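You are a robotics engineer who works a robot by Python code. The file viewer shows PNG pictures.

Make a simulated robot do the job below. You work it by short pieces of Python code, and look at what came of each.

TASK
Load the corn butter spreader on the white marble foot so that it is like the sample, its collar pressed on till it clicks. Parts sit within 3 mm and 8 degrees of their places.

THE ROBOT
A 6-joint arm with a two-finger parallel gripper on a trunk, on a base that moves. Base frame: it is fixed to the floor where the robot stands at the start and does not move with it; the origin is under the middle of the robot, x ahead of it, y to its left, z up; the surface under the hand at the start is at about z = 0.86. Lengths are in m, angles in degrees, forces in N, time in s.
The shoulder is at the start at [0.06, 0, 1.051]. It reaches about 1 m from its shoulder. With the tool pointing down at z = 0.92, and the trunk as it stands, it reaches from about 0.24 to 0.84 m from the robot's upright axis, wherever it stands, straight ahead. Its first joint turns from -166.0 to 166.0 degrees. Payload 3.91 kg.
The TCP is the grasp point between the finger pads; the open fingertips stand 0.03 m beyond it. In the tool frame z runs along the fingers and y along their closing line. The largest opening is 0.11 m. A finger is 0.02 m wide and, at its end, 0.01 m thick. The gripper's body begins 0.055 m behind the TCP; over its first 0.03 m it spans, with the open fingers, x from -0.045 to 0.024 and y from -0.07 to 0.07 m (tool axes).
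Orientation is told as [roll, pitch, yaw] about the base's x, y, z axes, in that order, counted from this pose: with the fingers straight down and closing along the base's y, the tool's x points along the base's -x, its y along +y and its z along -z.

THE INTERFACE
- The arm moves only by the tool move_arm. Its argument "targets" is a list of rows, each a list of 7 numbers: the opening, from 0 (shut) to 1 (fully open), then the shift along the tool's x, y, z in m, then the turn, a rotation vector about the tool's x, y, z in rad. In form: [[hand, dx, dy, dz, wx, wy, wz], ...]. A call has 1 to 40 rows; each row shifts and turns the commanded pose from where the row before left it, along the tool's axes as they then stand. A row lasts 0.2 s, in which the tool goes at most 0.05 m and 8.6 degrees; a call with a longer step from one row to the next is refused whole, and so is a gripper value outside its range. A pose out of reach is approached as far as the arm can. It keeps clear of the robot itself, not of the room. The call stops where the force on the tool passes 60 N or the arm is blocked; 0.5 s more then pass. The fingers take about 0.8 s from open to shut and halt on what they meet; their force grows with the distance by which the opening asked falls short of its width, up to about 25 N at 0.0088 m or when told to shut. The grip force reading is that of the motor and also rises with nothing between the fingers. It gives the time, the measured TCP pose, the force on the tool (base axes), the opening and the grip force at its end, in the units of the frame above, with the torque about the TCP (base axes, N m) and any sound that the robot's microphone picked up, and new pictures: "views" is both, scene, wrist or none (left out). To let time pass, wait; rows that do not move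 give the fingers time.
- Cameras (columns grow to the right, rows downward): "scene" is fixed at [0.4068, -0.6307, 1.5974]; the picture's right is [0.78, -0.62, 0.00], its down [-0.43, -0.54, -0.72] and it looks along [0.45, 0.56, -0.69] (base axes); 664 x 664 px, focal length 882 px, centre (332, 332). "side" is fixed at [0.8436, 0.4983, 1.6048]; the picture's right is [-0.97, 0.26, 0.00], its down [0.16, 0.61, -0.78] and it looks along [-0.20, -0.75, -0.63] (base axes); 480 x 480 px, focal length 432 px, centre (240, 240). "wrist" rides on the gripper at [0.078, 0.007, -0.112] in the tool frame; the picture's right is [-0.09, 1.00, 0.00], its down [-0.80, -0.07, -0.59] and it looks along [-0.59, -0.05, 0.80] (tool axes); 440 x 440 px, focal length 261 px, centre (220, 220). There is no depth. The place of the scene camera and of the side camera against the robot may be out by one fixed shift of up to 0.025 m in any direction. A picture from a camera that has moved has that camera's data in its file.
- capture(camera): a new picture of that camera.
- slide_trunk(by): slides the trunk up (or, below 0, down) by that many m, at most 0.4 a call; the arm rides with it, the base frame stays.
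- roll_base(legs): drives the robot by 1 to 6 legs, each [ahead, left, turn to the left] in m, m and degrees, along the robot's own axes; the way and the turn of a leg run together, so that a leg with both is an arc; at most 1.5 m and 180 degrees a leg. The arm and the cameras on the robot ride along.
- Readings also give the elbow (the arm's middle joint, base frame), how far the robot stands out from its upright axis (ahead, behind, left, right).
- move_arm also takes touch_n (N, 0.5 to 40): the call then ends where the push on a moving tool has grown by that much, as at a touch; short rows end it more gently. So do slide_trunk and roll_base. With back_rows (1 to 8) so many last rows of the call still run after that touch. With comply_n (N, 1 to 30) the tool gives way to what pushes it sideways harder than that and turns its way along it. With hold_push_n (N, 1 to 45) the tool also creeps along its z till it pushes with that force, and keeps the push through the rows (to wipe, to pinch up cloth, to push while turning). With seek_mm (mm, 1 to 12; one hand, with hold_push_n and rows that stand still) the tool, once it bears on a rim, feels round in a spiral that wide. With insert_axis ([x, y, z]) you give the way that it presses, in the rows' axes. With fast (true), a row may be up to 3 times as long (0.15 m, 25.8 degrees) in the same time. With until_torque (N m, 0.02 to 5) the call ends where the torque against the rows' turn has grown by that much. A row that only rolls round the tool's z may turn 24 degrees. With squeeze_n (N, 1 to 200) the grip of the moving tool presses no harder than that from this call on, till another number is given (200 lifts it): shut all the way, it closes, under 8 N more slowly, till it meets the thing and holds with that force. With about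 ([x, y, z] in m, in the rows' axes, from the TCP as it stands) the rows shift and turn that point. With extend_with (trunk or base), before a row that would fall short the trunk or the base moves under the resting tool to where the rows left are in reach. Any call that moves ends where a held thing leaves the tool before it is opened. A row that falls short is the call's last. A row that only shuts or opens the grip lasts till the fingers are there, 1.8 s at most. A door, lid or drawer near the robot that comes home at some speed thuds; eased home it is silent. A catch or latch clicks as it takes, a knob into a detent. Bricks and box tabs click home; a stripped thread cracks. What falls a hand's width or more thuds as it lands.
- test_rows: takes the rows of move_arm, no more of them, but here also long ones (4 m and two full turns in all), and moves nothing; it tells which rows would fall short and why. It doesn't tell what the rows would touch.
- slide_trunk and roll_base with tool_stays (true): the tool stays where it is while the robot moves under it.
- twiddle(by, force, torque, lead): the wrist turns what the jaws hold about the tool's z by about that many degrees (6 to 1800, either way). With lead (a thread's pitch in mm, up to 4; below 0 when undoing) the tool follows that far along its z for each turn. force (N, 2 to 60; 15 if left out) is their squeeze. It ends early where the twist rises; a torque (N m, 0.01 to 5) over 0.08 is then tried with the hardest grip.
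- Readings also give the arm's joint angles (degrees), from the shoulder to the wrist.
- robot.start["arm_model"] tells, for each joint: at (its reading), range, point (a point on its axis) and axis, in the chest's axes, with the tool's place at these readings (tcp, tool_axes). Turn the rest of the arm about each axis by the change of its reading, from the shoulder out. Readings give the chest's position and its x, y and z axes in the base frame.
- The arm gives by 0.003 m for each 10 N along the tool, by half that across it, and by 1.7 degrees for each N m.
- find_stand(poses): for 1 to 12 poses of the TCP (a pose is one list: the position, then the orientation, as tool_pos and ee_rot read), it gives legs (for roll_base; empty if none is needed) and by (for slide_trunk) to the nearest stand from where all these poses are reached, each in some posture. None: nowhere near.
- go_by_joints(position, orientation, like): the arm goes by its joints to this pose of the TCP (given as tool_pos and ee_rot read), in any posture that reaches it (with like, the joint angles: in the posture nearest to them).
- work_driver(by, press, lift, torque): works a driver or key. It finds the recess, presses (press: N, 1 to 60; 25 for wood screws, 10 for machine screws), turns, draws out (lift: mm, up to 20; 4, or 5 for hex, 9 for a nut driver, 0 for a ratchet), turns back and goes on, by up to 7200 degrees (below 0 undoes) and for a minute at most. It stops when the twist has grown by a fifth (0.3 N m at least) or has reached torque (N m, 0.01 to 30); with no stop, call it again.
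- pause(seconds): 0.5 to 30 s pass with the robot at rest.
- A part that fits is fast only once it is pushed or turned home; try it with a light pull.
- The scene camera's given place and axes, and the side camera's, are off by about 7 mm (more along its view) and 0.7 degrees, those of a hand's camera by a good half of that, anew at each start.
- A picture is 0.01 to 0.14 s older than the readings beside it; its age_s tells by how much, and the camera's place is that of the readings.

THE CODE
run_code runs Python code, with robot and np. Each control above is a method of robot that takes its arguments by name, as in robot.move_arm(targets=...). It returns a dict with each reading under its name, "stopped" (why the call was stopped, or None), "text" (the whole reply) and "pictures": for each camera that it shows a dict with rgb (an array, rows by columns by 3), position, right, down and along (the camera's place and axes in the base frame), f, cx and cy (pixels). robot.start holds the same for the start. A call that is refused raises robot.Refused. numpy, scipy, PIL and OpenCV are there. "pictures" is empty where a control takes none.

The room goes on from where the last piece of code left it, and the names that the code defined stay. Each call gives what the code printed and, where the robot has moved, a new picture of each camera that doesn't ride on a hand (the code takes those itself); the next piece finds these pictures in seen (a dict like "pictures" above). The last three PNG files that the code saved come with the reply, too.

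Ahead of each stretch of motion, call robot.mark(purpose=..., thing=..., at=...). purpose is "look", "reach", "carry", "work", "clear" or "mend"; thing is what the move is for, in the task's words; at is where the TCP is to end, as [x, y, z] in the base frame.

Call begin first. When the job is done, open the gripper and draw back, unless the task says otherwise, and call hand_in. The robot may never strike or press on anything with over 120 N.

Request:
begin()

```text
The code runs in /workdir/runs/start0.
clock: 0.0
tool_pos: [0.4788, 0.1994, 1.1455]
ee_rot: [-0.1, 0.0, 0.1]
ft_force: [1.0, -0.5, -0.4]
moment: [0.02, -0.01, 0.02]
gripper_width: 0.1101
finger_force: 0.0
joint angles: [-33.6, 21.9, 0.0, 79.1, 0.0, 78.9, 33.5]
elbow: [0.1542, 0.0637, 1.4695]
trunk travel left (down, up): [-0.466, 0.074]
robot x, y, heading: [-0.0034, 0.0015, -0.1]
stands out: [0.528, 0.28, 0.305, 0.28]
chest position: [0.0, 0.0021, 1.0513]
chest axes: [[1.0, 0.0, -0.0007], [0.0, 1.0, -0.0007], [0.0007, 0.0007, 1.0]]
at 0 s; pictures: scene, side
```

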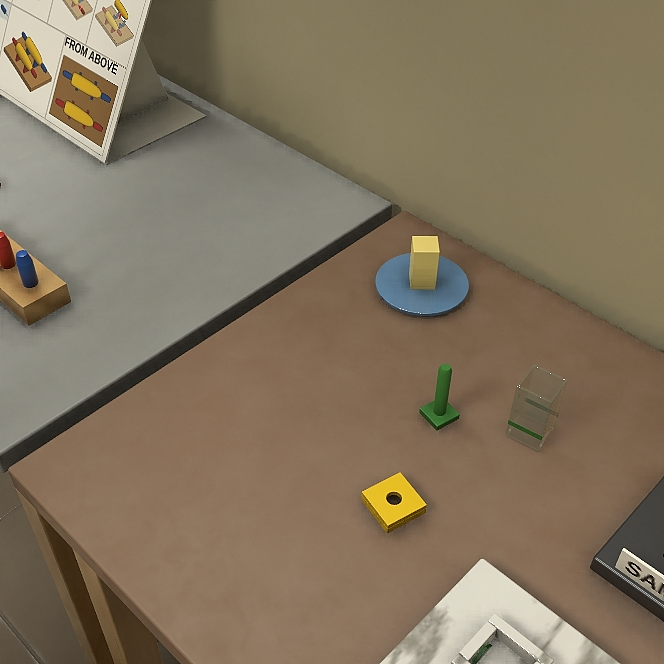

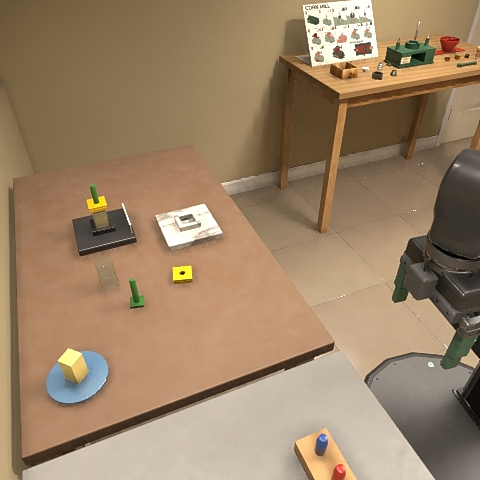

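```python
from PIL import Image
import json
print(robot.start.keys())
print(robot.start['text'])
print(robot.start['arm_model'])
P={}
for c in ['scene','side','wrist']:
    r=robot.capture(camera=c)
    p=r['pictures'][c]; P[c]=p
    print(c,{k:v for k,v in p.items() if k!='rgb'})
def crop(p,box,s,name):
    im=Image.fromarray(np.asarray(p['rgb']).astype(np.uint8)).crop(box)
    im=im.resize((int(im.width*s),int(im.height*s)),Image.BICUBIC); im.save(name)
crop(P['side'],(40,170,240,330),5,'a.png')
crop(P['scene'],(340,200,664,664),2.5,'b.png')
crop(P['wrist'],(0,0,440,440),2,'c.png')
```

```text
dict_keys(['stopped', 'text', 'clock', 'tool_pos', 'ee_rot', 'ft_force', 'moment', 'gripper_width', 'finger_force', 'joint angles', 'elbow', 'trunk travel left (down, up)', 'robot x, y, heading', 'stands out', 'chest position', 'chest axes', 'pictures', 'arm_model'])
clock: 0.0
tool_pos: [0.4788, 0.1994, 1.1455]
ee_rot: [-0.1, 0.0, 0.1]
ft_force: [1.0, -0.5, -0.4]
moment: [0.02, -0.01, 0.02]
gripper_width: 0.1101
finger_force: 0.0
joint angles: [-33.6, 21.9, 0.0, 79.1, 0.0, 78.9, 33.5]
elbow: [0.1542, 0.0637, 1.4695]
trunk travel left (down, up): [-0.466, 0.074]
robot x, y, heading: [-0.0034, 0.0015, -0.1]
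stands out: [0.528, 0.28, 0.305, 0.28]
chest position: [0.0, 0.0021, 1.0513]
chest axes: [[1.0, 0.0, -0.0007], [0.0, 1.0, -0.0007], [0.0007, 0.0007, 1.0]]
{'at': [-33.57, 21.94, 0.0, 79.11, 0.0, 78.93, 33.48], 'range': [[-164.0, 164.0], [-84.0, 118.0], [0.0, 0.0], [2.0, 152.0], [-164.0, 164.0], [-115.0, 115.0], [-172.0, 172.0]], 'point': [[0.0594, -0.0006, -0.1798], [0.0593, -0.0007, 0.0002], [0.0994, 0.0259, 0.1199], [0.1542, 0.0622, 0.4178], [0.2405, 0.1195, 0.3468], [0.4767, 0.1981, 0.3001], [0.4768, 0.1982, 0.2301]], 'axis': [[0.0007, 0.0007, -1.0], [-0.553, 0.8332, 0.0002], [0.0, 0.0, 0.0], [-0.553, 0.8332, 0.0002], [0.8179, 0.5428, -0.1907], [-0.553, 0.8332, 0.0001], [0.0011, 0.0009, -1.0]], 'slides': [False, False, False, False, False, False, False], 'tcp': [0.4769, 0.1983, 0.0951], 'tool_axes': [[-1.0, -0.0016, -0.0011], [-0.0016, 1.0, 0.0009], [0.0011, 0.0009, -1.0]]}
scene {'position': array([ 0.4068, -0.6307,  1.5974]), 'right': array([ 0.7844, -0.6202,  0.    ]), 'down': array([-0.4307, -0.5447, -0.7195]), 'along': array([ 0.4463,  0.5644, -0.6945]), 'f': 882.3, 'cx': 332.0, 'cy': 332.0, 'age_s': 0.036}
side {'position': array([0.8436, 0.4983, 1.6048]), 'right': array([-0.9658,  0.2593,  0.    ]), 'down': array([ 0.1629,  0.6067, -0.778 ]), 'along': array([-0.2017, -0.7514, -0.6282]), 'f': 432.4, 'cx': 240.0, 'cy': 240.0, 'age_s': 0.039}
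wrist {'position': array([0.4015, 0.2077, 1.2562]), 'right': array([ 8.550e-02,  9.964e-01, -2.000e-04]), 'down': array([ 0.8019, -0.0688,  0.5935]), 'along': array([ 0.5912, -0.0509, -0.8048]), 'f': 260.9, 'cx': 220.0, 'cy': 220.0, 'age_s': 0.043}
at 0 s; pictures: a.png, b.png, c.png
```

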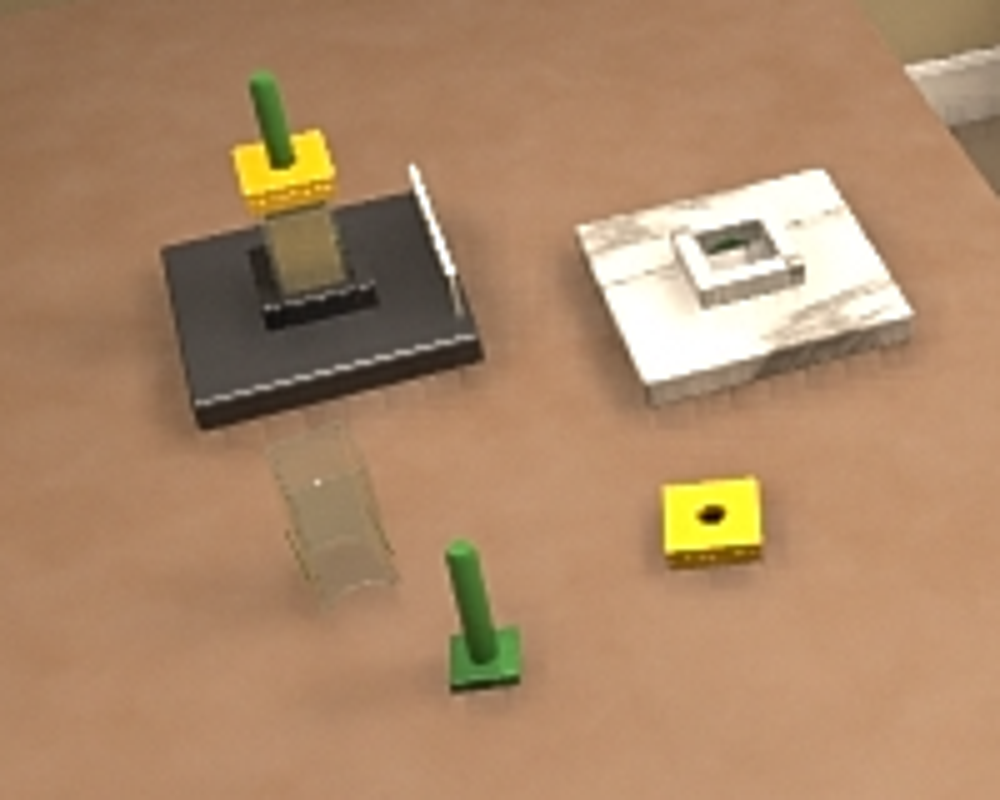

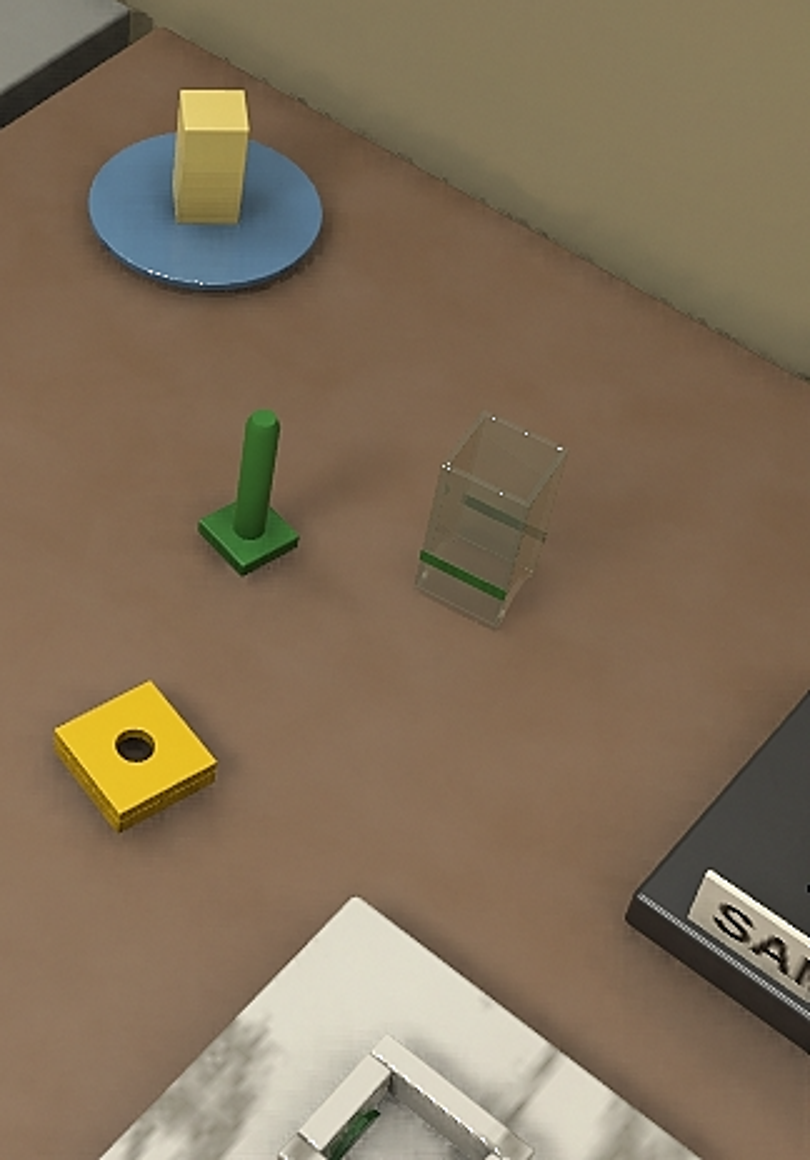

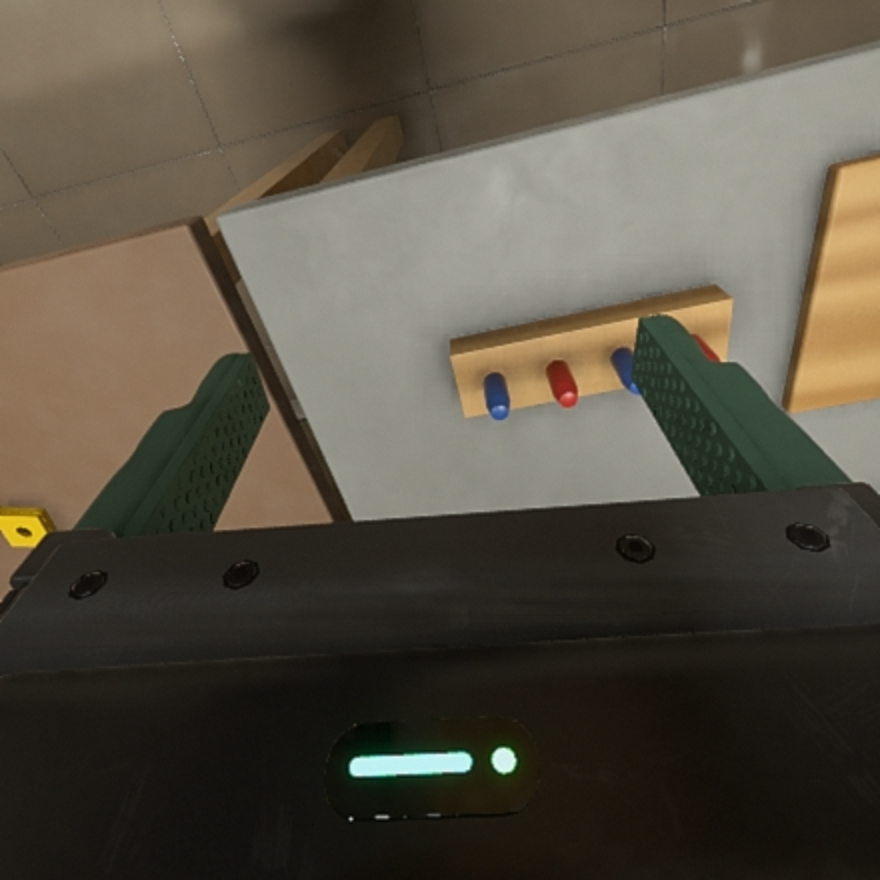

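```python
def avg(c,n=8):
    ps=[robot.capture(camera=c)['pictures'][c] for i in range(n)]
    a=np.stack([np.asarray(p['rgb'],float) for p in ps])
    print(c,'std',a.std(0).mean())
    p=dict(ps[-1]); p['rgb']=a.mean(0); return p
S0=avg('scene'); D0=avg('side'); W0=avg('wrist')
def crop(p,box,s,name,gain=None,grid=0):
    a=np.asarray(p['rgb'],float)[box[1]:box[3],box[0]:box[2]]
    if gain:
        lo,hi=np.percentile(a,[0.5,99.5]); a=(a-lo)/(hi-lo)*255
    im=Image.fromarray(np.clip(a,0,255).astype(np.uint8))
    im=im.resize((int(im.width*s),int(im.height*s)),Image.BICUBIC)
    if name: im.save(name)
    return im
crop(S0,(490,355,590,460),9,'a.png',1)
crop(D0,(70,175,150,255),12,'b.png',1)
crop(S0,(430,590,570,664),7,'c.png',1)
print(robot.capture(camera='scene')['text'])
```

```text
scene std 0.7033722193914967
side std 0.8148097424780554
wrist std 2.832882095421782
taken
at 0 s; pictures: a.png, b.png, c.png
```

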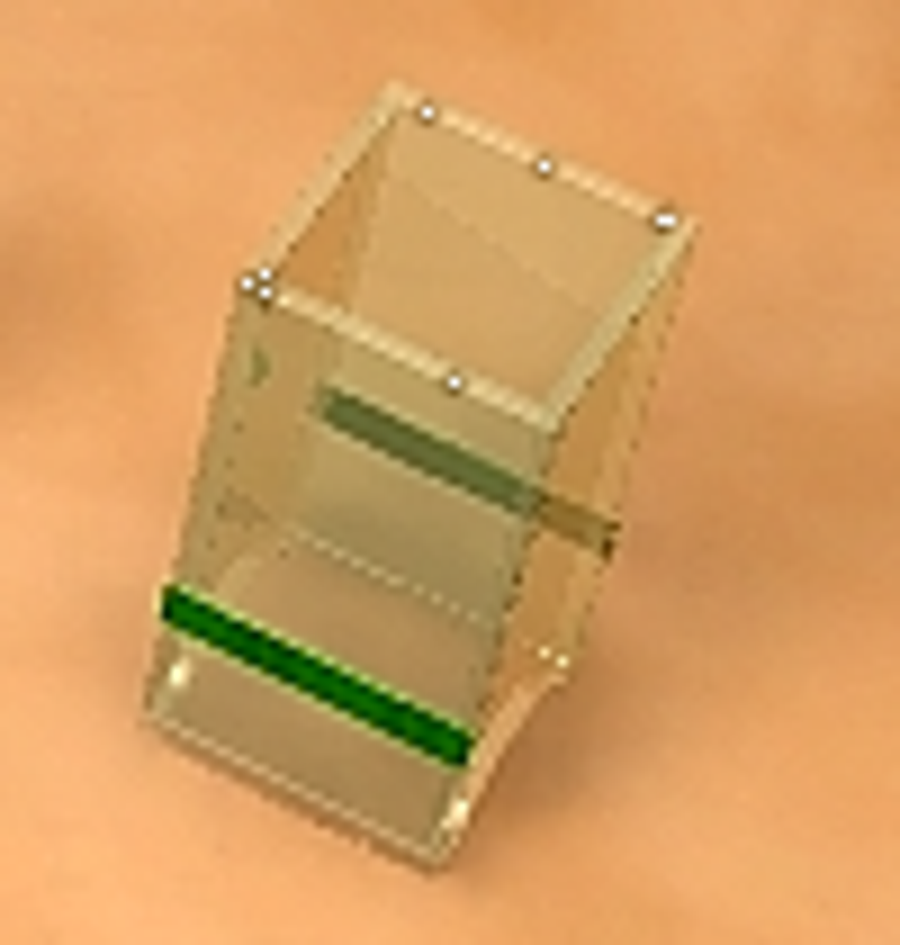

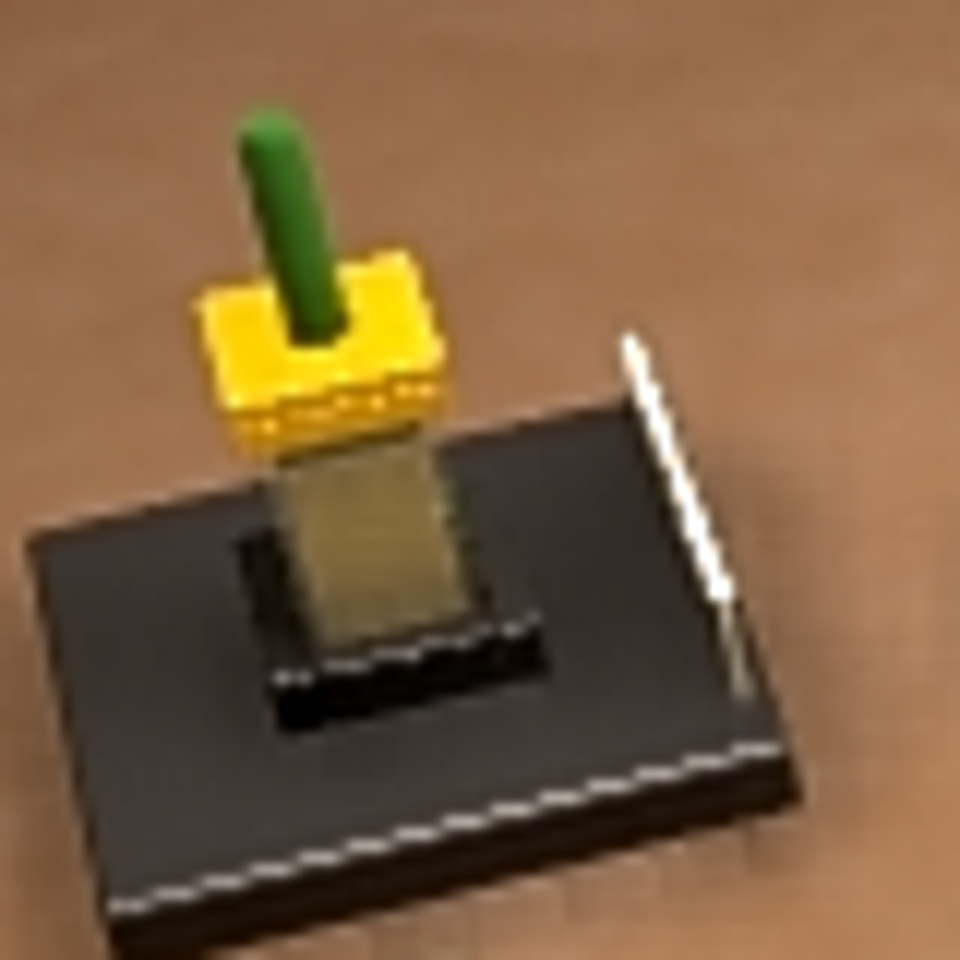

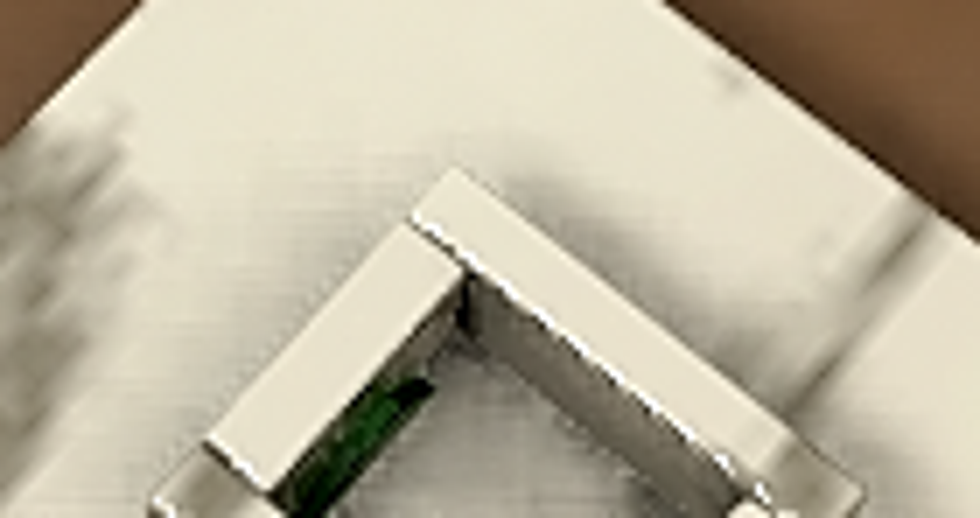

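```python
def mont(ims,name,cols=2):
    w=max(i.width for i in ims); h=max(i.height for i in ims)
    rows=(len(ims)+cols-1)//cols
    M=Image.new('RGB',(w*cols,h*rows))
    for k,i in enumerate(ims): M.paste(i,((k%cols)*w,(k//cols)*h))
    M.save(name)
mont([crop(S0,(385,225,465,305),7,None,1),crop(S0,(400,355,480,435),7,None,1),crop(S0,(355,460,435,540),7,None,1),crop(S0,(584,530,664,610),7,None,1)],'a.png')
mont([crop(D0,(45,340,101,396),10,None,1),crop(D0,(110,265,166,321),10,None,1),crop(D0,(155,245,211,301),10,None,1),crop(D0,(80,245,136,301),10,None,1)],'b.png')
crop(D0,(150,195,230,255),13,'c.png',1)
```

```text
at 0 s; pictures: a.png, b.png, c.png
```

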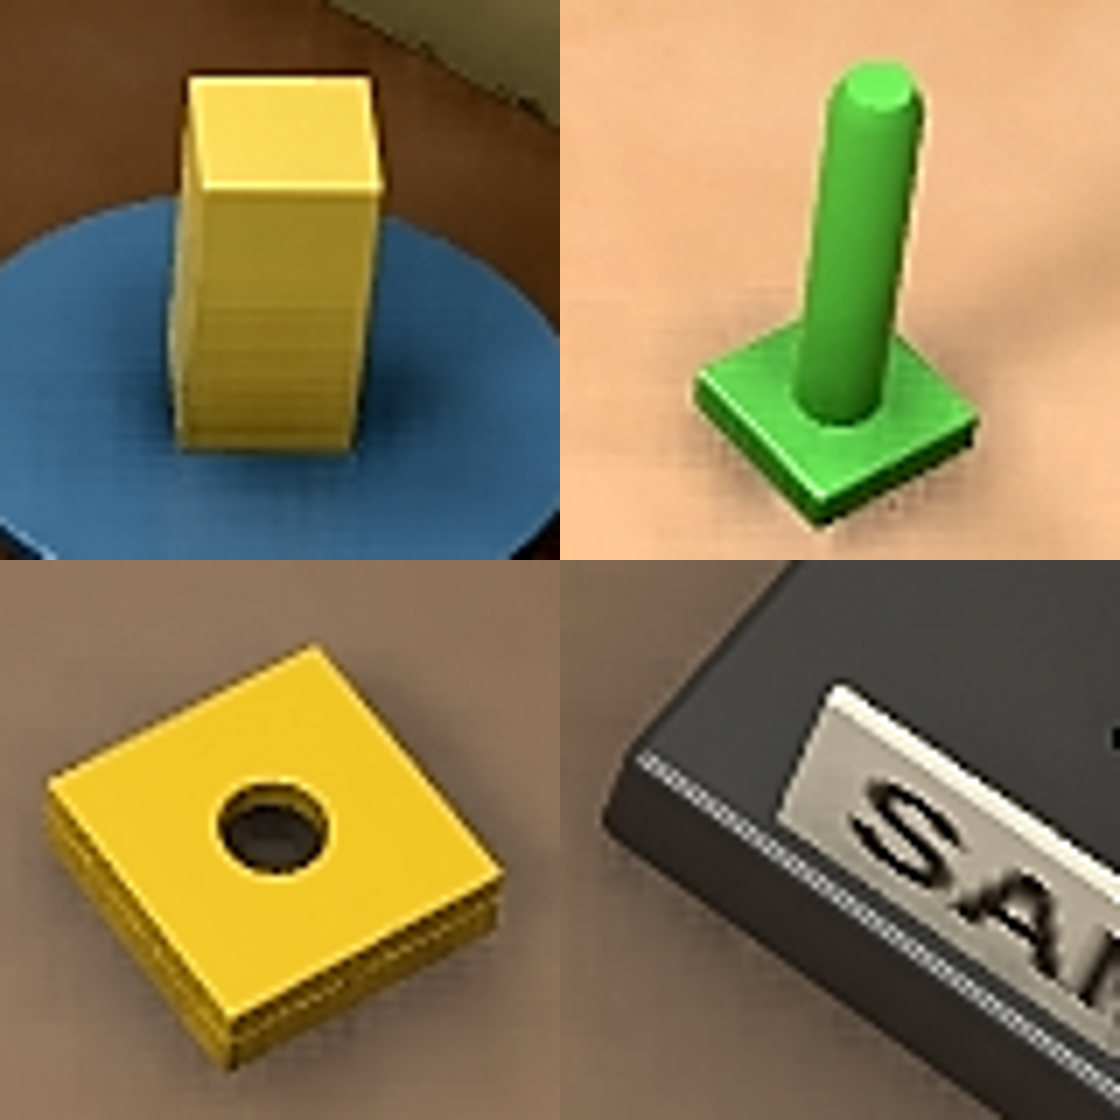

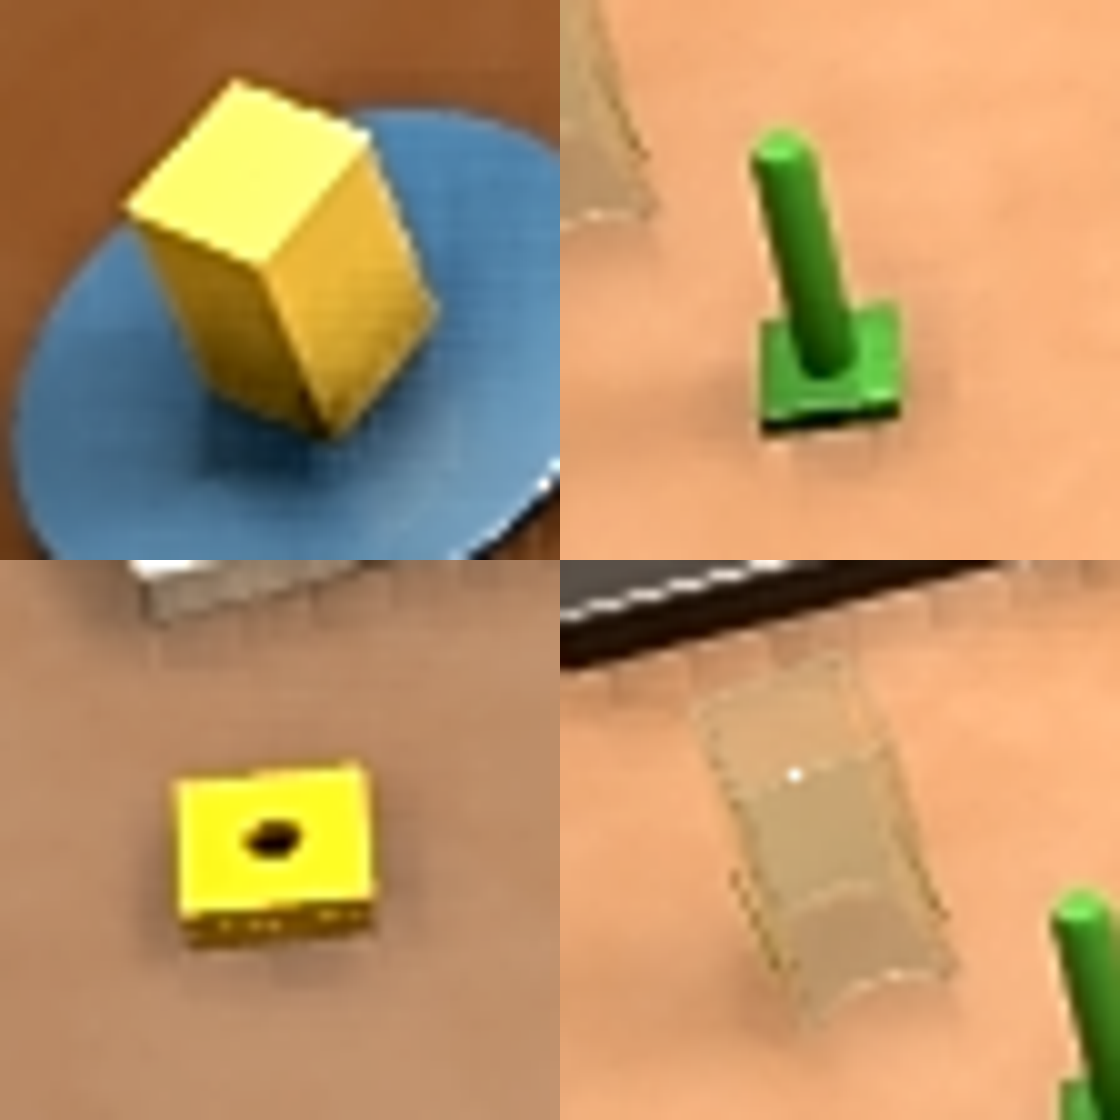

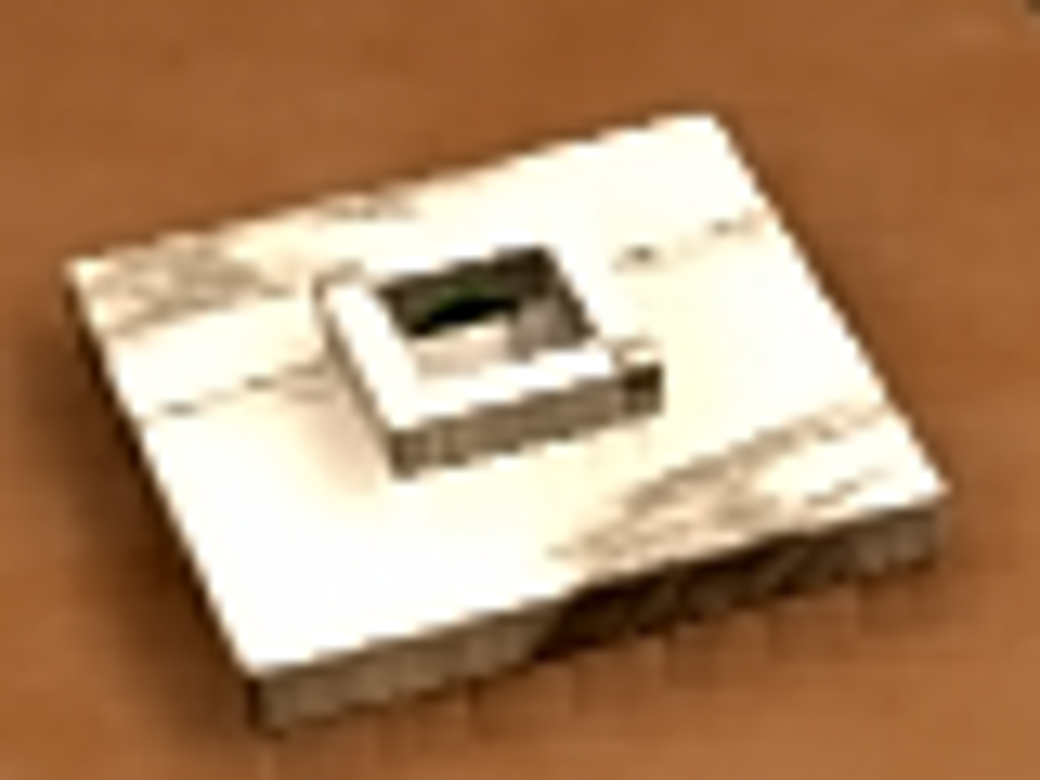

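```python
from scipy.spatial.transform import Rotation as Rot
from scipy.optimize import least_squares
np.set_printoptions(precision=4,suppress=True,linewidth=160)
def ray(p,uv):
    d=np.array(p['along'])+np.array(p['right'])*(uv[0]-p['cx'])/p['f']+np.array(p['down'])*(uv[1]-p['cy'])/p['f']
    return np.array(p['position'],float),d/np.linalg.norm(d)
def onz(p,uv,z):
    o,d=ray(p,uv); return o+d*(z-o[2])/d[2]
def proj(p,X):
    X=np.asarray(X,float)-np.array(p['position'])
    z=X@np.array(p['along'])
    return np.stack([p['cx']+p['f']*(X@np.array(p['right']))/z,p['cy']+p['f']*(X@np.array(p['down']))/z],-1)
def tri(obs):
    A=np.zeros((3,3));b=np.zeros(3)
    for p,uv in obs:
        o,d=ray(p,uv);M=np.eye(3)-np.outer(d,d);A+=M;b+=M@o
    X=np.linalg.solve(A,b)
    return X,[np.round(proj(p,X)-uv,1) for p,uv in obs]
def px(box,s,x,y): return np.array([box[0]+x/s,box[1]+y/s])
sb=lambda x,y:px((385,225),7,x,y); sp=lambda x,y:px((400,355),7,x-560,y); sc=lambda x,y:px((355,460),7,x,y-560); ss=lambda x,y:px((584,530),7,x-560,y-560)
sl=lambda x,y:px((490,355),9,x,y); sf=lambda x,y:px((430,590),7,x,y)
db=lambda x,y:px((45,340),10,x,y); dp=lambda x,y:px((110,265),10,x-560,y); dc=lambda x,y:px((155,245),10,x,y-560); dl=lambda x,y:px((80,245),10,x-560,y-560); df=lambda x,y:px((150,195),13,x,y)
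pts={
'but1':(sb(188,76),db(262,266)),'but2':(sb(369,76),db(122,208)),'but3':(sb(384,190),db(238,76)),'but4':(sb(202,190),db(370,134)),
'but4b':(sb(181,452),db(440,312)),
'push_top':(sp(880,86),dp(780,148)),
'push1':(sp(695,377),dp(903,398)),'push2':(sp(820,502),dp(896,303)),'push3':(sp(978,418),dp(760,320)),
'col_hole':(sc(273,828),dc(272,838)),
'col1':(sc(47,785),dc(376,895)),'col2':(sc(316,643),dc(182,915)),'col3':(sc(504,872),dc(175,781)),'col4':(sc(231,1021),dc(362,764)),
'sl1':(sl(240,285),dl(888,752)),'sl2':(sl(392,82),dl(735,796)),'sl3':(sl(698,222),dl(690,700)),'sl4':(sl(555,432),dl(843,655)),
'sock_o1':(sf(455,167),df(392,432)),'sock_o2':(sf(150,497),df(664,362)),
'foot1':(np.array([482.4,558.4]),df(250,677)),
'samp':(ss(632,755),px((70,175),12,790,745)),
}
for k,(a,b) in pts.items():
    print(k,*tri([(S0,a),(D0,b)]))
print(tri([(S0,pts['col_hole'][0]),(W0,np.array([24,531])/2)]))
print(tri([(D0,pts['col_hole'][1]),(W0,np.array([24,531])/2)]))
```

```text
but1 [ 1.0137 -0.0241  0.9394] [array([ 2.4, -1.5]), array([1.8, 0.7])]
but2 [ 1.0386 -0.0434  0.9394] [array([ 2.5, -1.6]), array([1.9, 0.7])]
but3 [ 1.0191 -0.0681  0.9395] [array([ 2.7, -1.7]), array([1.9, 0.8])]
but4 [ 0.9952 -0.0486  0.9391] [array([ 2.8, -1.6]), array([1.9, 0.7])]
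but4b [ 0.9946 -0.0498  0.8812] [array([ 2.9, -1.6]), array([2. , 0.7])]
push_top [ 0.8905 -0.214   0.9456] [array([ 4.4, -2.4]), array([2.2, 0.9])]
push1 [ 0.8745 -0.1985  0.8782] [array([ 4.3, -2.2]), array([2.2, 0.7])]
push2 [ 0.8731 -0.2286  0.8779] [array([ 4.7, -2.4]), array([2.3, 0.8])]
push3 [ 0.9037 -0.2312  0.8778] [array([ 4.6, -2.5]), array([2.3, 0.8])]
col_hole [ 0.7746 -0.2729  0.8846] [array([ 6.3, -2.8]), array([2.7, 0.8])]
col1 [ 0.7541 -0.2477  0.8843] [array([ 5.9, -2.5]), array([2.5, 0.6])]
col2 [ 0.8    -0.2525  0.8845] [array([ 5.6, -2.6]), array([2.5, 0.7])]
col3 [ 0.7946 -0.2985  0.8852] [array([ 6.2, -2.9]), array([2.6, 0.8])]
col4 [ 0.7491 -0.2934  0.8849] [array([ 6.4, -2.8]), array([2.6, 0.7])]
sl1 [ 0.9288 -0.277   0.9447] [array([ 4.6, -2.8]), array([2.2, 1. ])]
sl2 [ 0.9624 -0.2676  0.9477] [array([ 4. , -2.5]), array([2. , 0.9])]
sl3 [ 0.9724 -0.3037  0.9479] [array([ 3.7, -2.4]), array([1.8, 0.9])]
sl4 [ 0.9382 -0.3137  0.9455] [array([ 4. , -2.4]), array([1.8, 0.9])]
sock_o1 [ 0.7543 -0.4252  0.9035] [array([ 7. , -3.4]), array([2.4, 0.8])]
sock_o2 [ 0.6957 -0.433   0.9048] [array([ 7.7, -3.5]), array([2.5, 0.7])]
foot1 [ 0.7925 -0.3744  0.8874] [array([ 6., -3.]), array([2.3, 0.8])]
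samp [ 0.873  -0.4376  0.888 ] [array([ 5.6, -3.1]), array([2. , 0.9])]
(array([ 0.7712, -0.266 ,  0.87  ]), [array([-1.8,  3.1]), array([0.5, 1.6])])
(array([ 0.7799, -0.2888,  0.8617]), [array([0.2, 3.6]), array([-4.9,  2.1])])
at 0 s; pictures: none, as the robot has not moved
```

```python
print('corner',tri([(S0,(9,470)),(D0,(333,345)),(W0,(95,109))]))
for uv in [(333,345),(193,146),(13,179),(23,455)]: print('side',uv,onz(D0,uv,0.865))
for uv in [(9,470),(185,660),(400,211),(660,352)]: print('scene',uv,onz(S0,uv,0.865))
for uv in [(95,109),(0,135),(109,106),(439,22)]: print('wrist',uv,onz(W0,uv,0.86))
poses=[[1.017,-0.046,0.95,0,0,52],[1.017,-0.046,1.06,0,0,52],[1.017,-0.046,0.95,0,0,-38],[0.95,-0.29,0.93,0,0,15],[0.729,-0.458,1.12,0,0,7],[0.7746,-0.273,0.89,0,0,-6]]
print(robot.find_stand(poses=poses))
crop(D0,(330,130,480,480),3,'a.png')
crop(S0,(0,420,240,664),4,'b.png')
```

```text
corner (array([0.4927, 0.0095, 0.857 ]), [array([4.7, 4. ]), array([8. , 3.6]), array([-3.4,  9.3])])
side (333, 345) [0.5087 0.0019 0.865 ]
side (193, 146) [ 0.6307 -0.9706  0.865 ]
side (13, 179) [ 1.2465 -0.8903  0.865 ]
side (23, 455) [1.1089 0.0757 0.865 ]
scene (9, 470) [0.4901 0.0102 0.865 ]
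scene (185, 660) [ 0.5252 -0.2765  0.865 ]
scene (400, 211) [1.1023 0.0961 0.865 ]
scene (660, 352) [ 1.1571 -0.2994  0.865 ]
wrist (95, 109) [0.4799 0.0207 0.86  ]
wrist (0, 135) [ 0.5039 -0.1372  0.86  ]
wrist (109, 106) [0.4776 0.0421 0.86  ]
wrist (439, 22) [0.4187 0.4721 0.86  ]
{'stopped': None, 'text': 'legs: [[0.525, -0.375, 0.0], [0.0, 0.0, 30.0]]\nby: -0.2', 'legs': [[0.525, -0.375, 0.0], [0.0, 0.0, 30.0]], 'by': -0.2, 'pictures': {}}
at 0 s; pictures: scene, side, a.png, b.png
```

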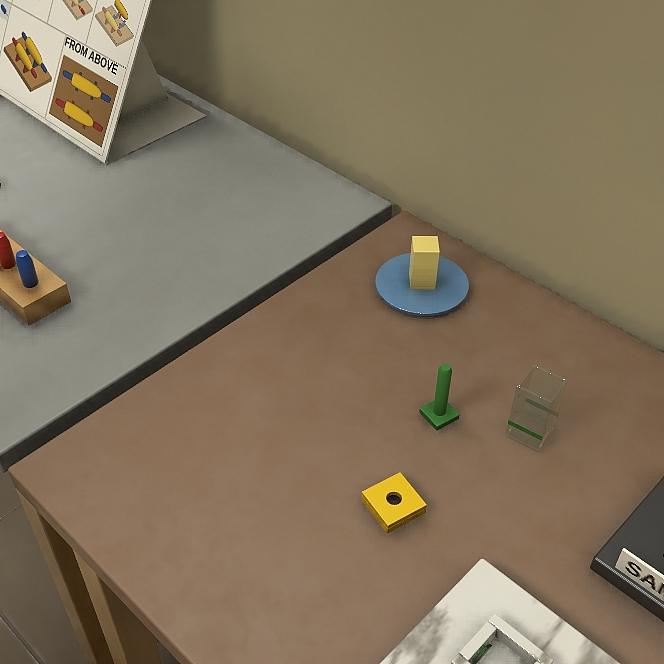

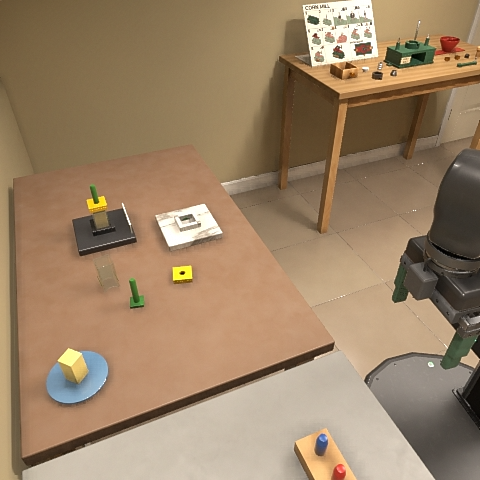

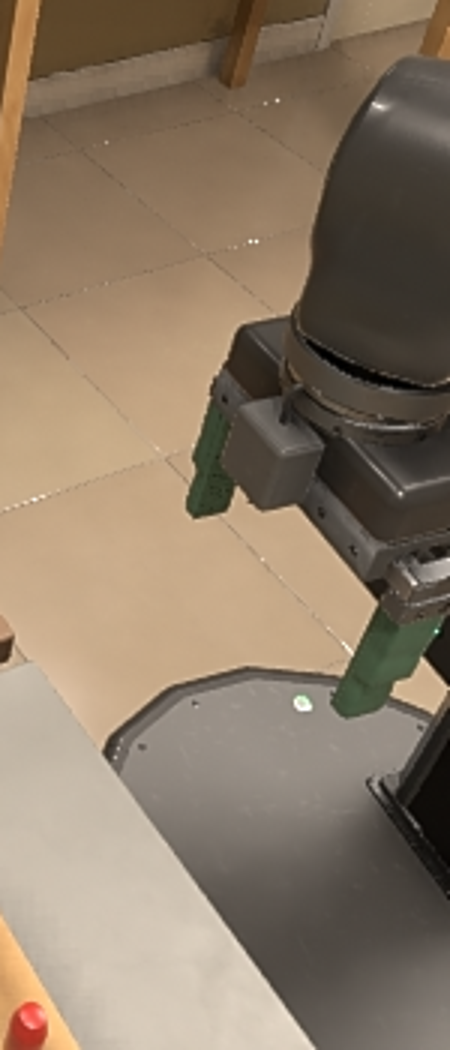

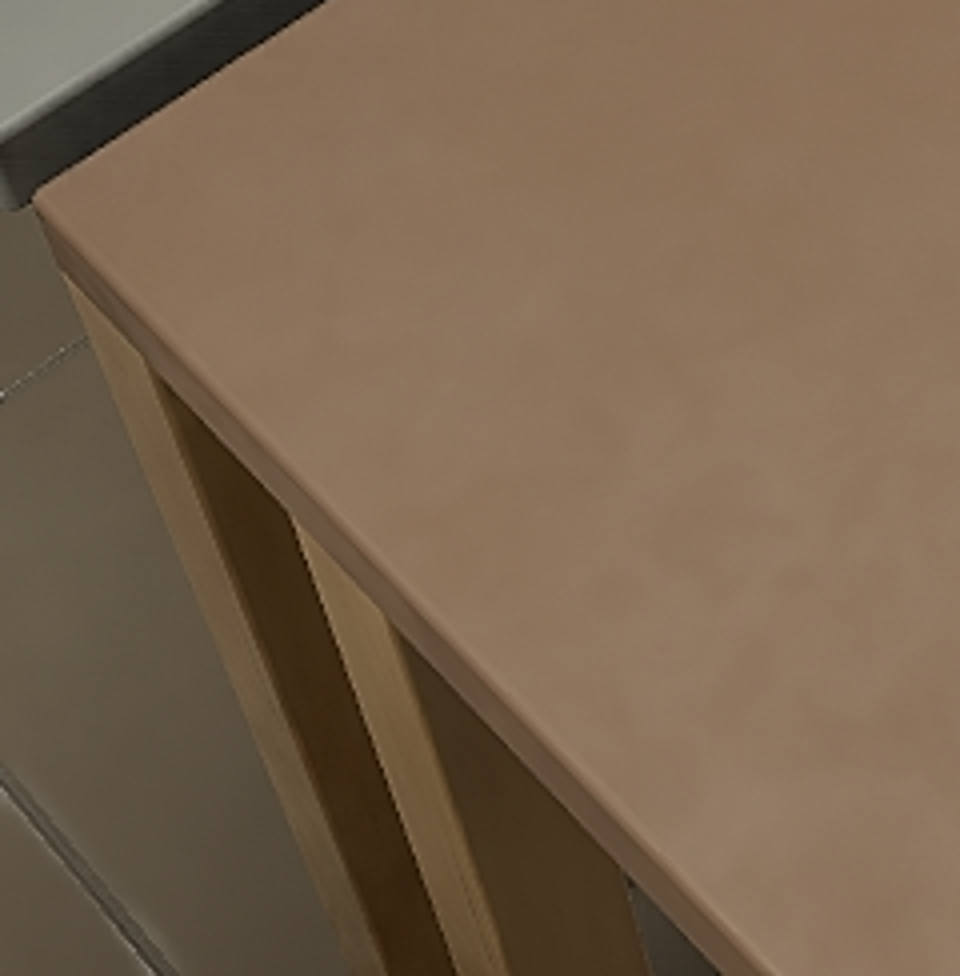

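```python
LOG=[]
def show(r):
    LOG.append(r)
    t=[l for l in r['text'].split('\n') if not l.startswith(('elbow','trunk','stands','chest axes'))]
    print(' | '.join(t))
th=np.radians(-15); D=np.array([0.28,-0.30])
c,s=np.cos(-th/2),np.sin(-th/2)
al=np.array([[c,-s],[s,c]])@D/np.sinc(th/2/np.pi)
robot.mark(purpose='reach',thing='clear sleeve of the butter spreader',at=[0.95,-0.29,0.94])
r=robot.roll_base(legs=[[float(al[0]),float(al[1]),-15]])
show(r)
V={'0':dict(S=S0,D=D0,W=W0,r=robot.start)}
def snap(k,r,n=6):
    V[k]=dict(W=avg('wrist',n),S=avg('scene',2),D=avg('side',2),r=r); return V[k]
def avg(c,n=8):
    ps=[robot.capture(camera=c)['pictures'][c] for i in range(n)]
    a=np.stack([np.asarray(p['rgb'],float) for p in ps])
    p=dict(ps[-1]); p['rgb']=a.mean(0); return p
v=snap('1',r)
crop(v['W'],(0,0,440,300),3,'a.png')
print({k:x for k,x in v['W'].items() if k!='rgb'})
```

```text
clock: 2.8 | tool_pos: [0.796, -0.2262, 1.1449] | ee_rot: [-0.1, 0.0, -14.9] | ft_force: [-0.6, 0.3, -0.2] | moment: [0.01, 0.04, 0.0] | gripper_width: 0.1101 | finger_force: 0.0 | joint angles: [-33.6, 22.0, 0.0, 79.0, 0.0, 79.1, 33.5] | robot x, y, heading: [0.282, -0.2972, -14.9] | chest position: [0.2817, -0.2939, 1.0504]
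{'position': array([ 0.722 , -0.2   ,  1.2579]), 'right': array([ 0.3415,  0.9398, -0.0011]), 'down': array([ 0.7561, -0.274 ,  0.5943]), 'along': array([ 0.5582, -0.2038, -0.8043]), 'f': 260.9, 'cx': 220.0, 'cy': 220.0, 'age_s': 0.032}
at 3 s; pictures: scene, side, a.png
```

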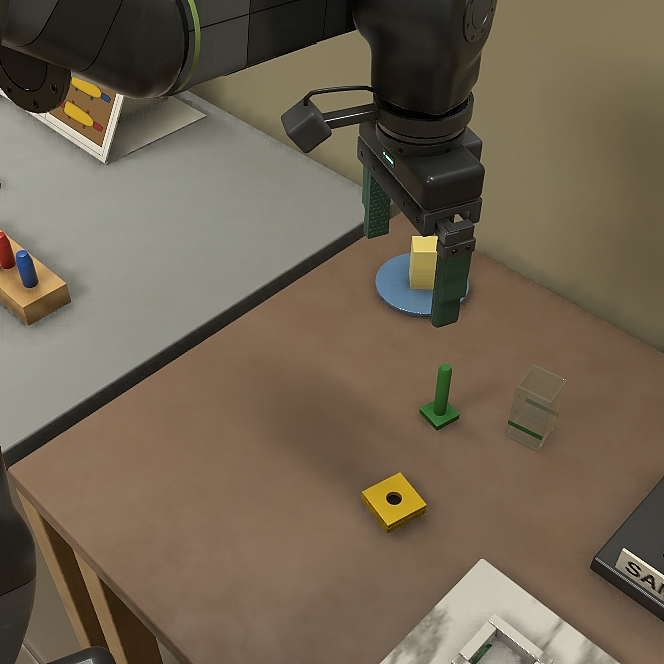

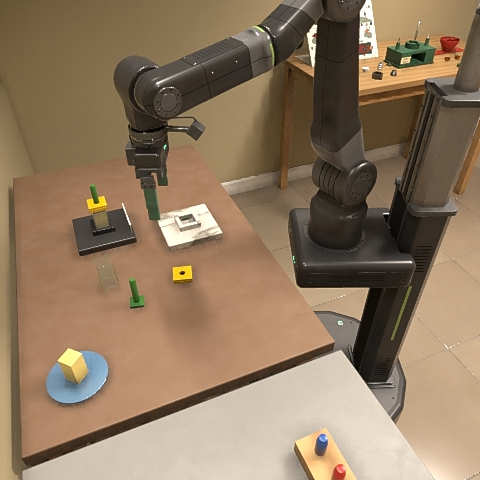

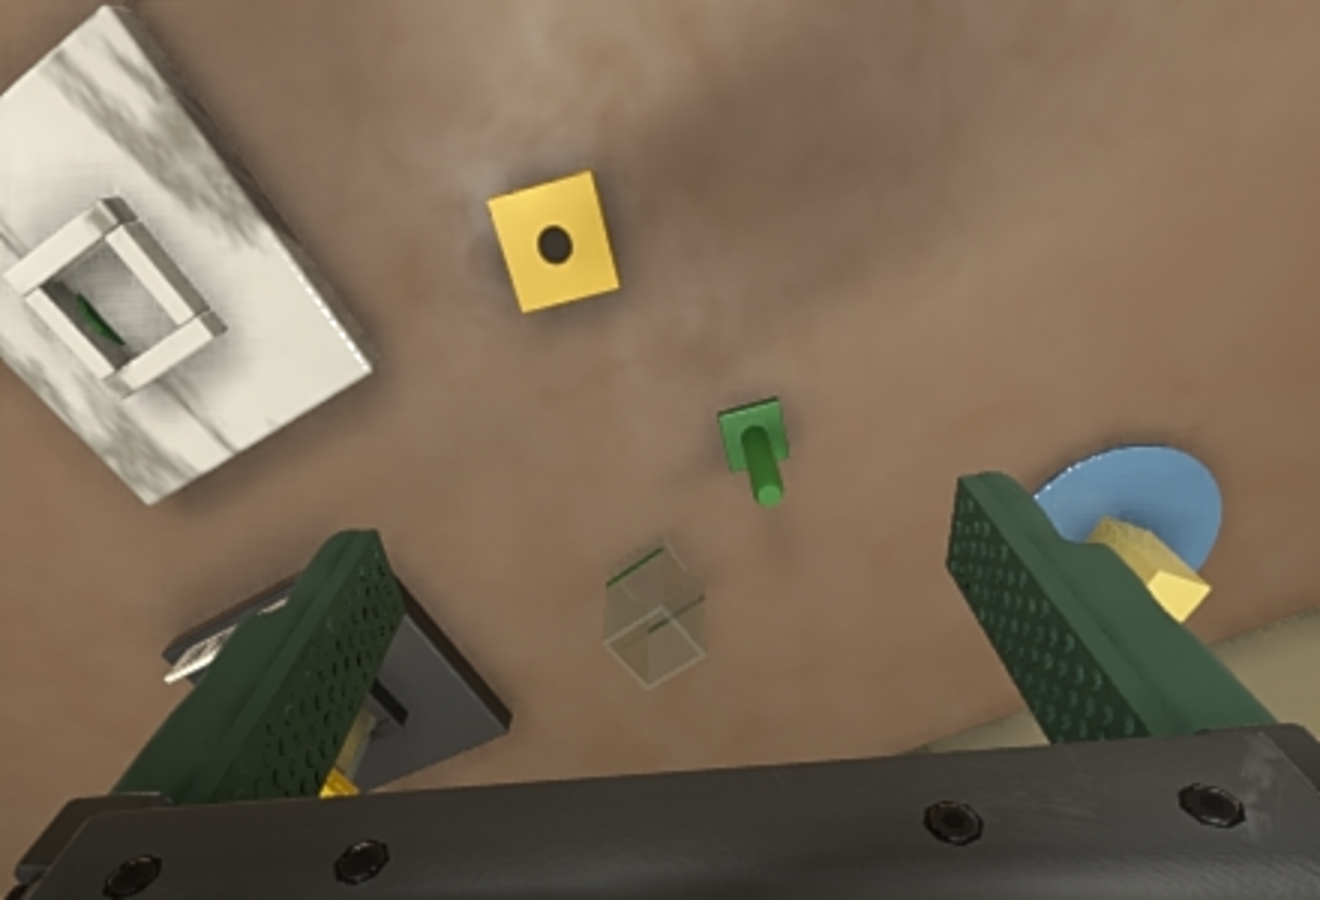

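```python
W1=V['1']['W'];S1=V['1']['S'];D1=V['1']['D']
mont([crop(W1,(0,58,80,138),7,None,1),crop(W1,(145,40,225,120),7,None,1),crop(W1,(210,110,290,190),7,None,1),crop(W1,(180,165,260,245),7,None,1)],'a.png')
mont([crop(W1,(90,160,170,240),7,None,1),crop(W1,(295,140,375,220),7,None,1),crop(W1,(340,140,420,220),7,None,1),crop(D1,(115,155,195,235),7,None,1)],'b.png')
mont([crop(S1,(350,195,406,251),10,None,1),crop(S1,(418,280,474,336),10,None,1),crop(D0,(375,260,431,316),10,None,1),crop(D0,(424,322,480,378),10,None,1)],'c.png')
```

```text
at 3 s; pictures: a.png, b.png, c.png
```

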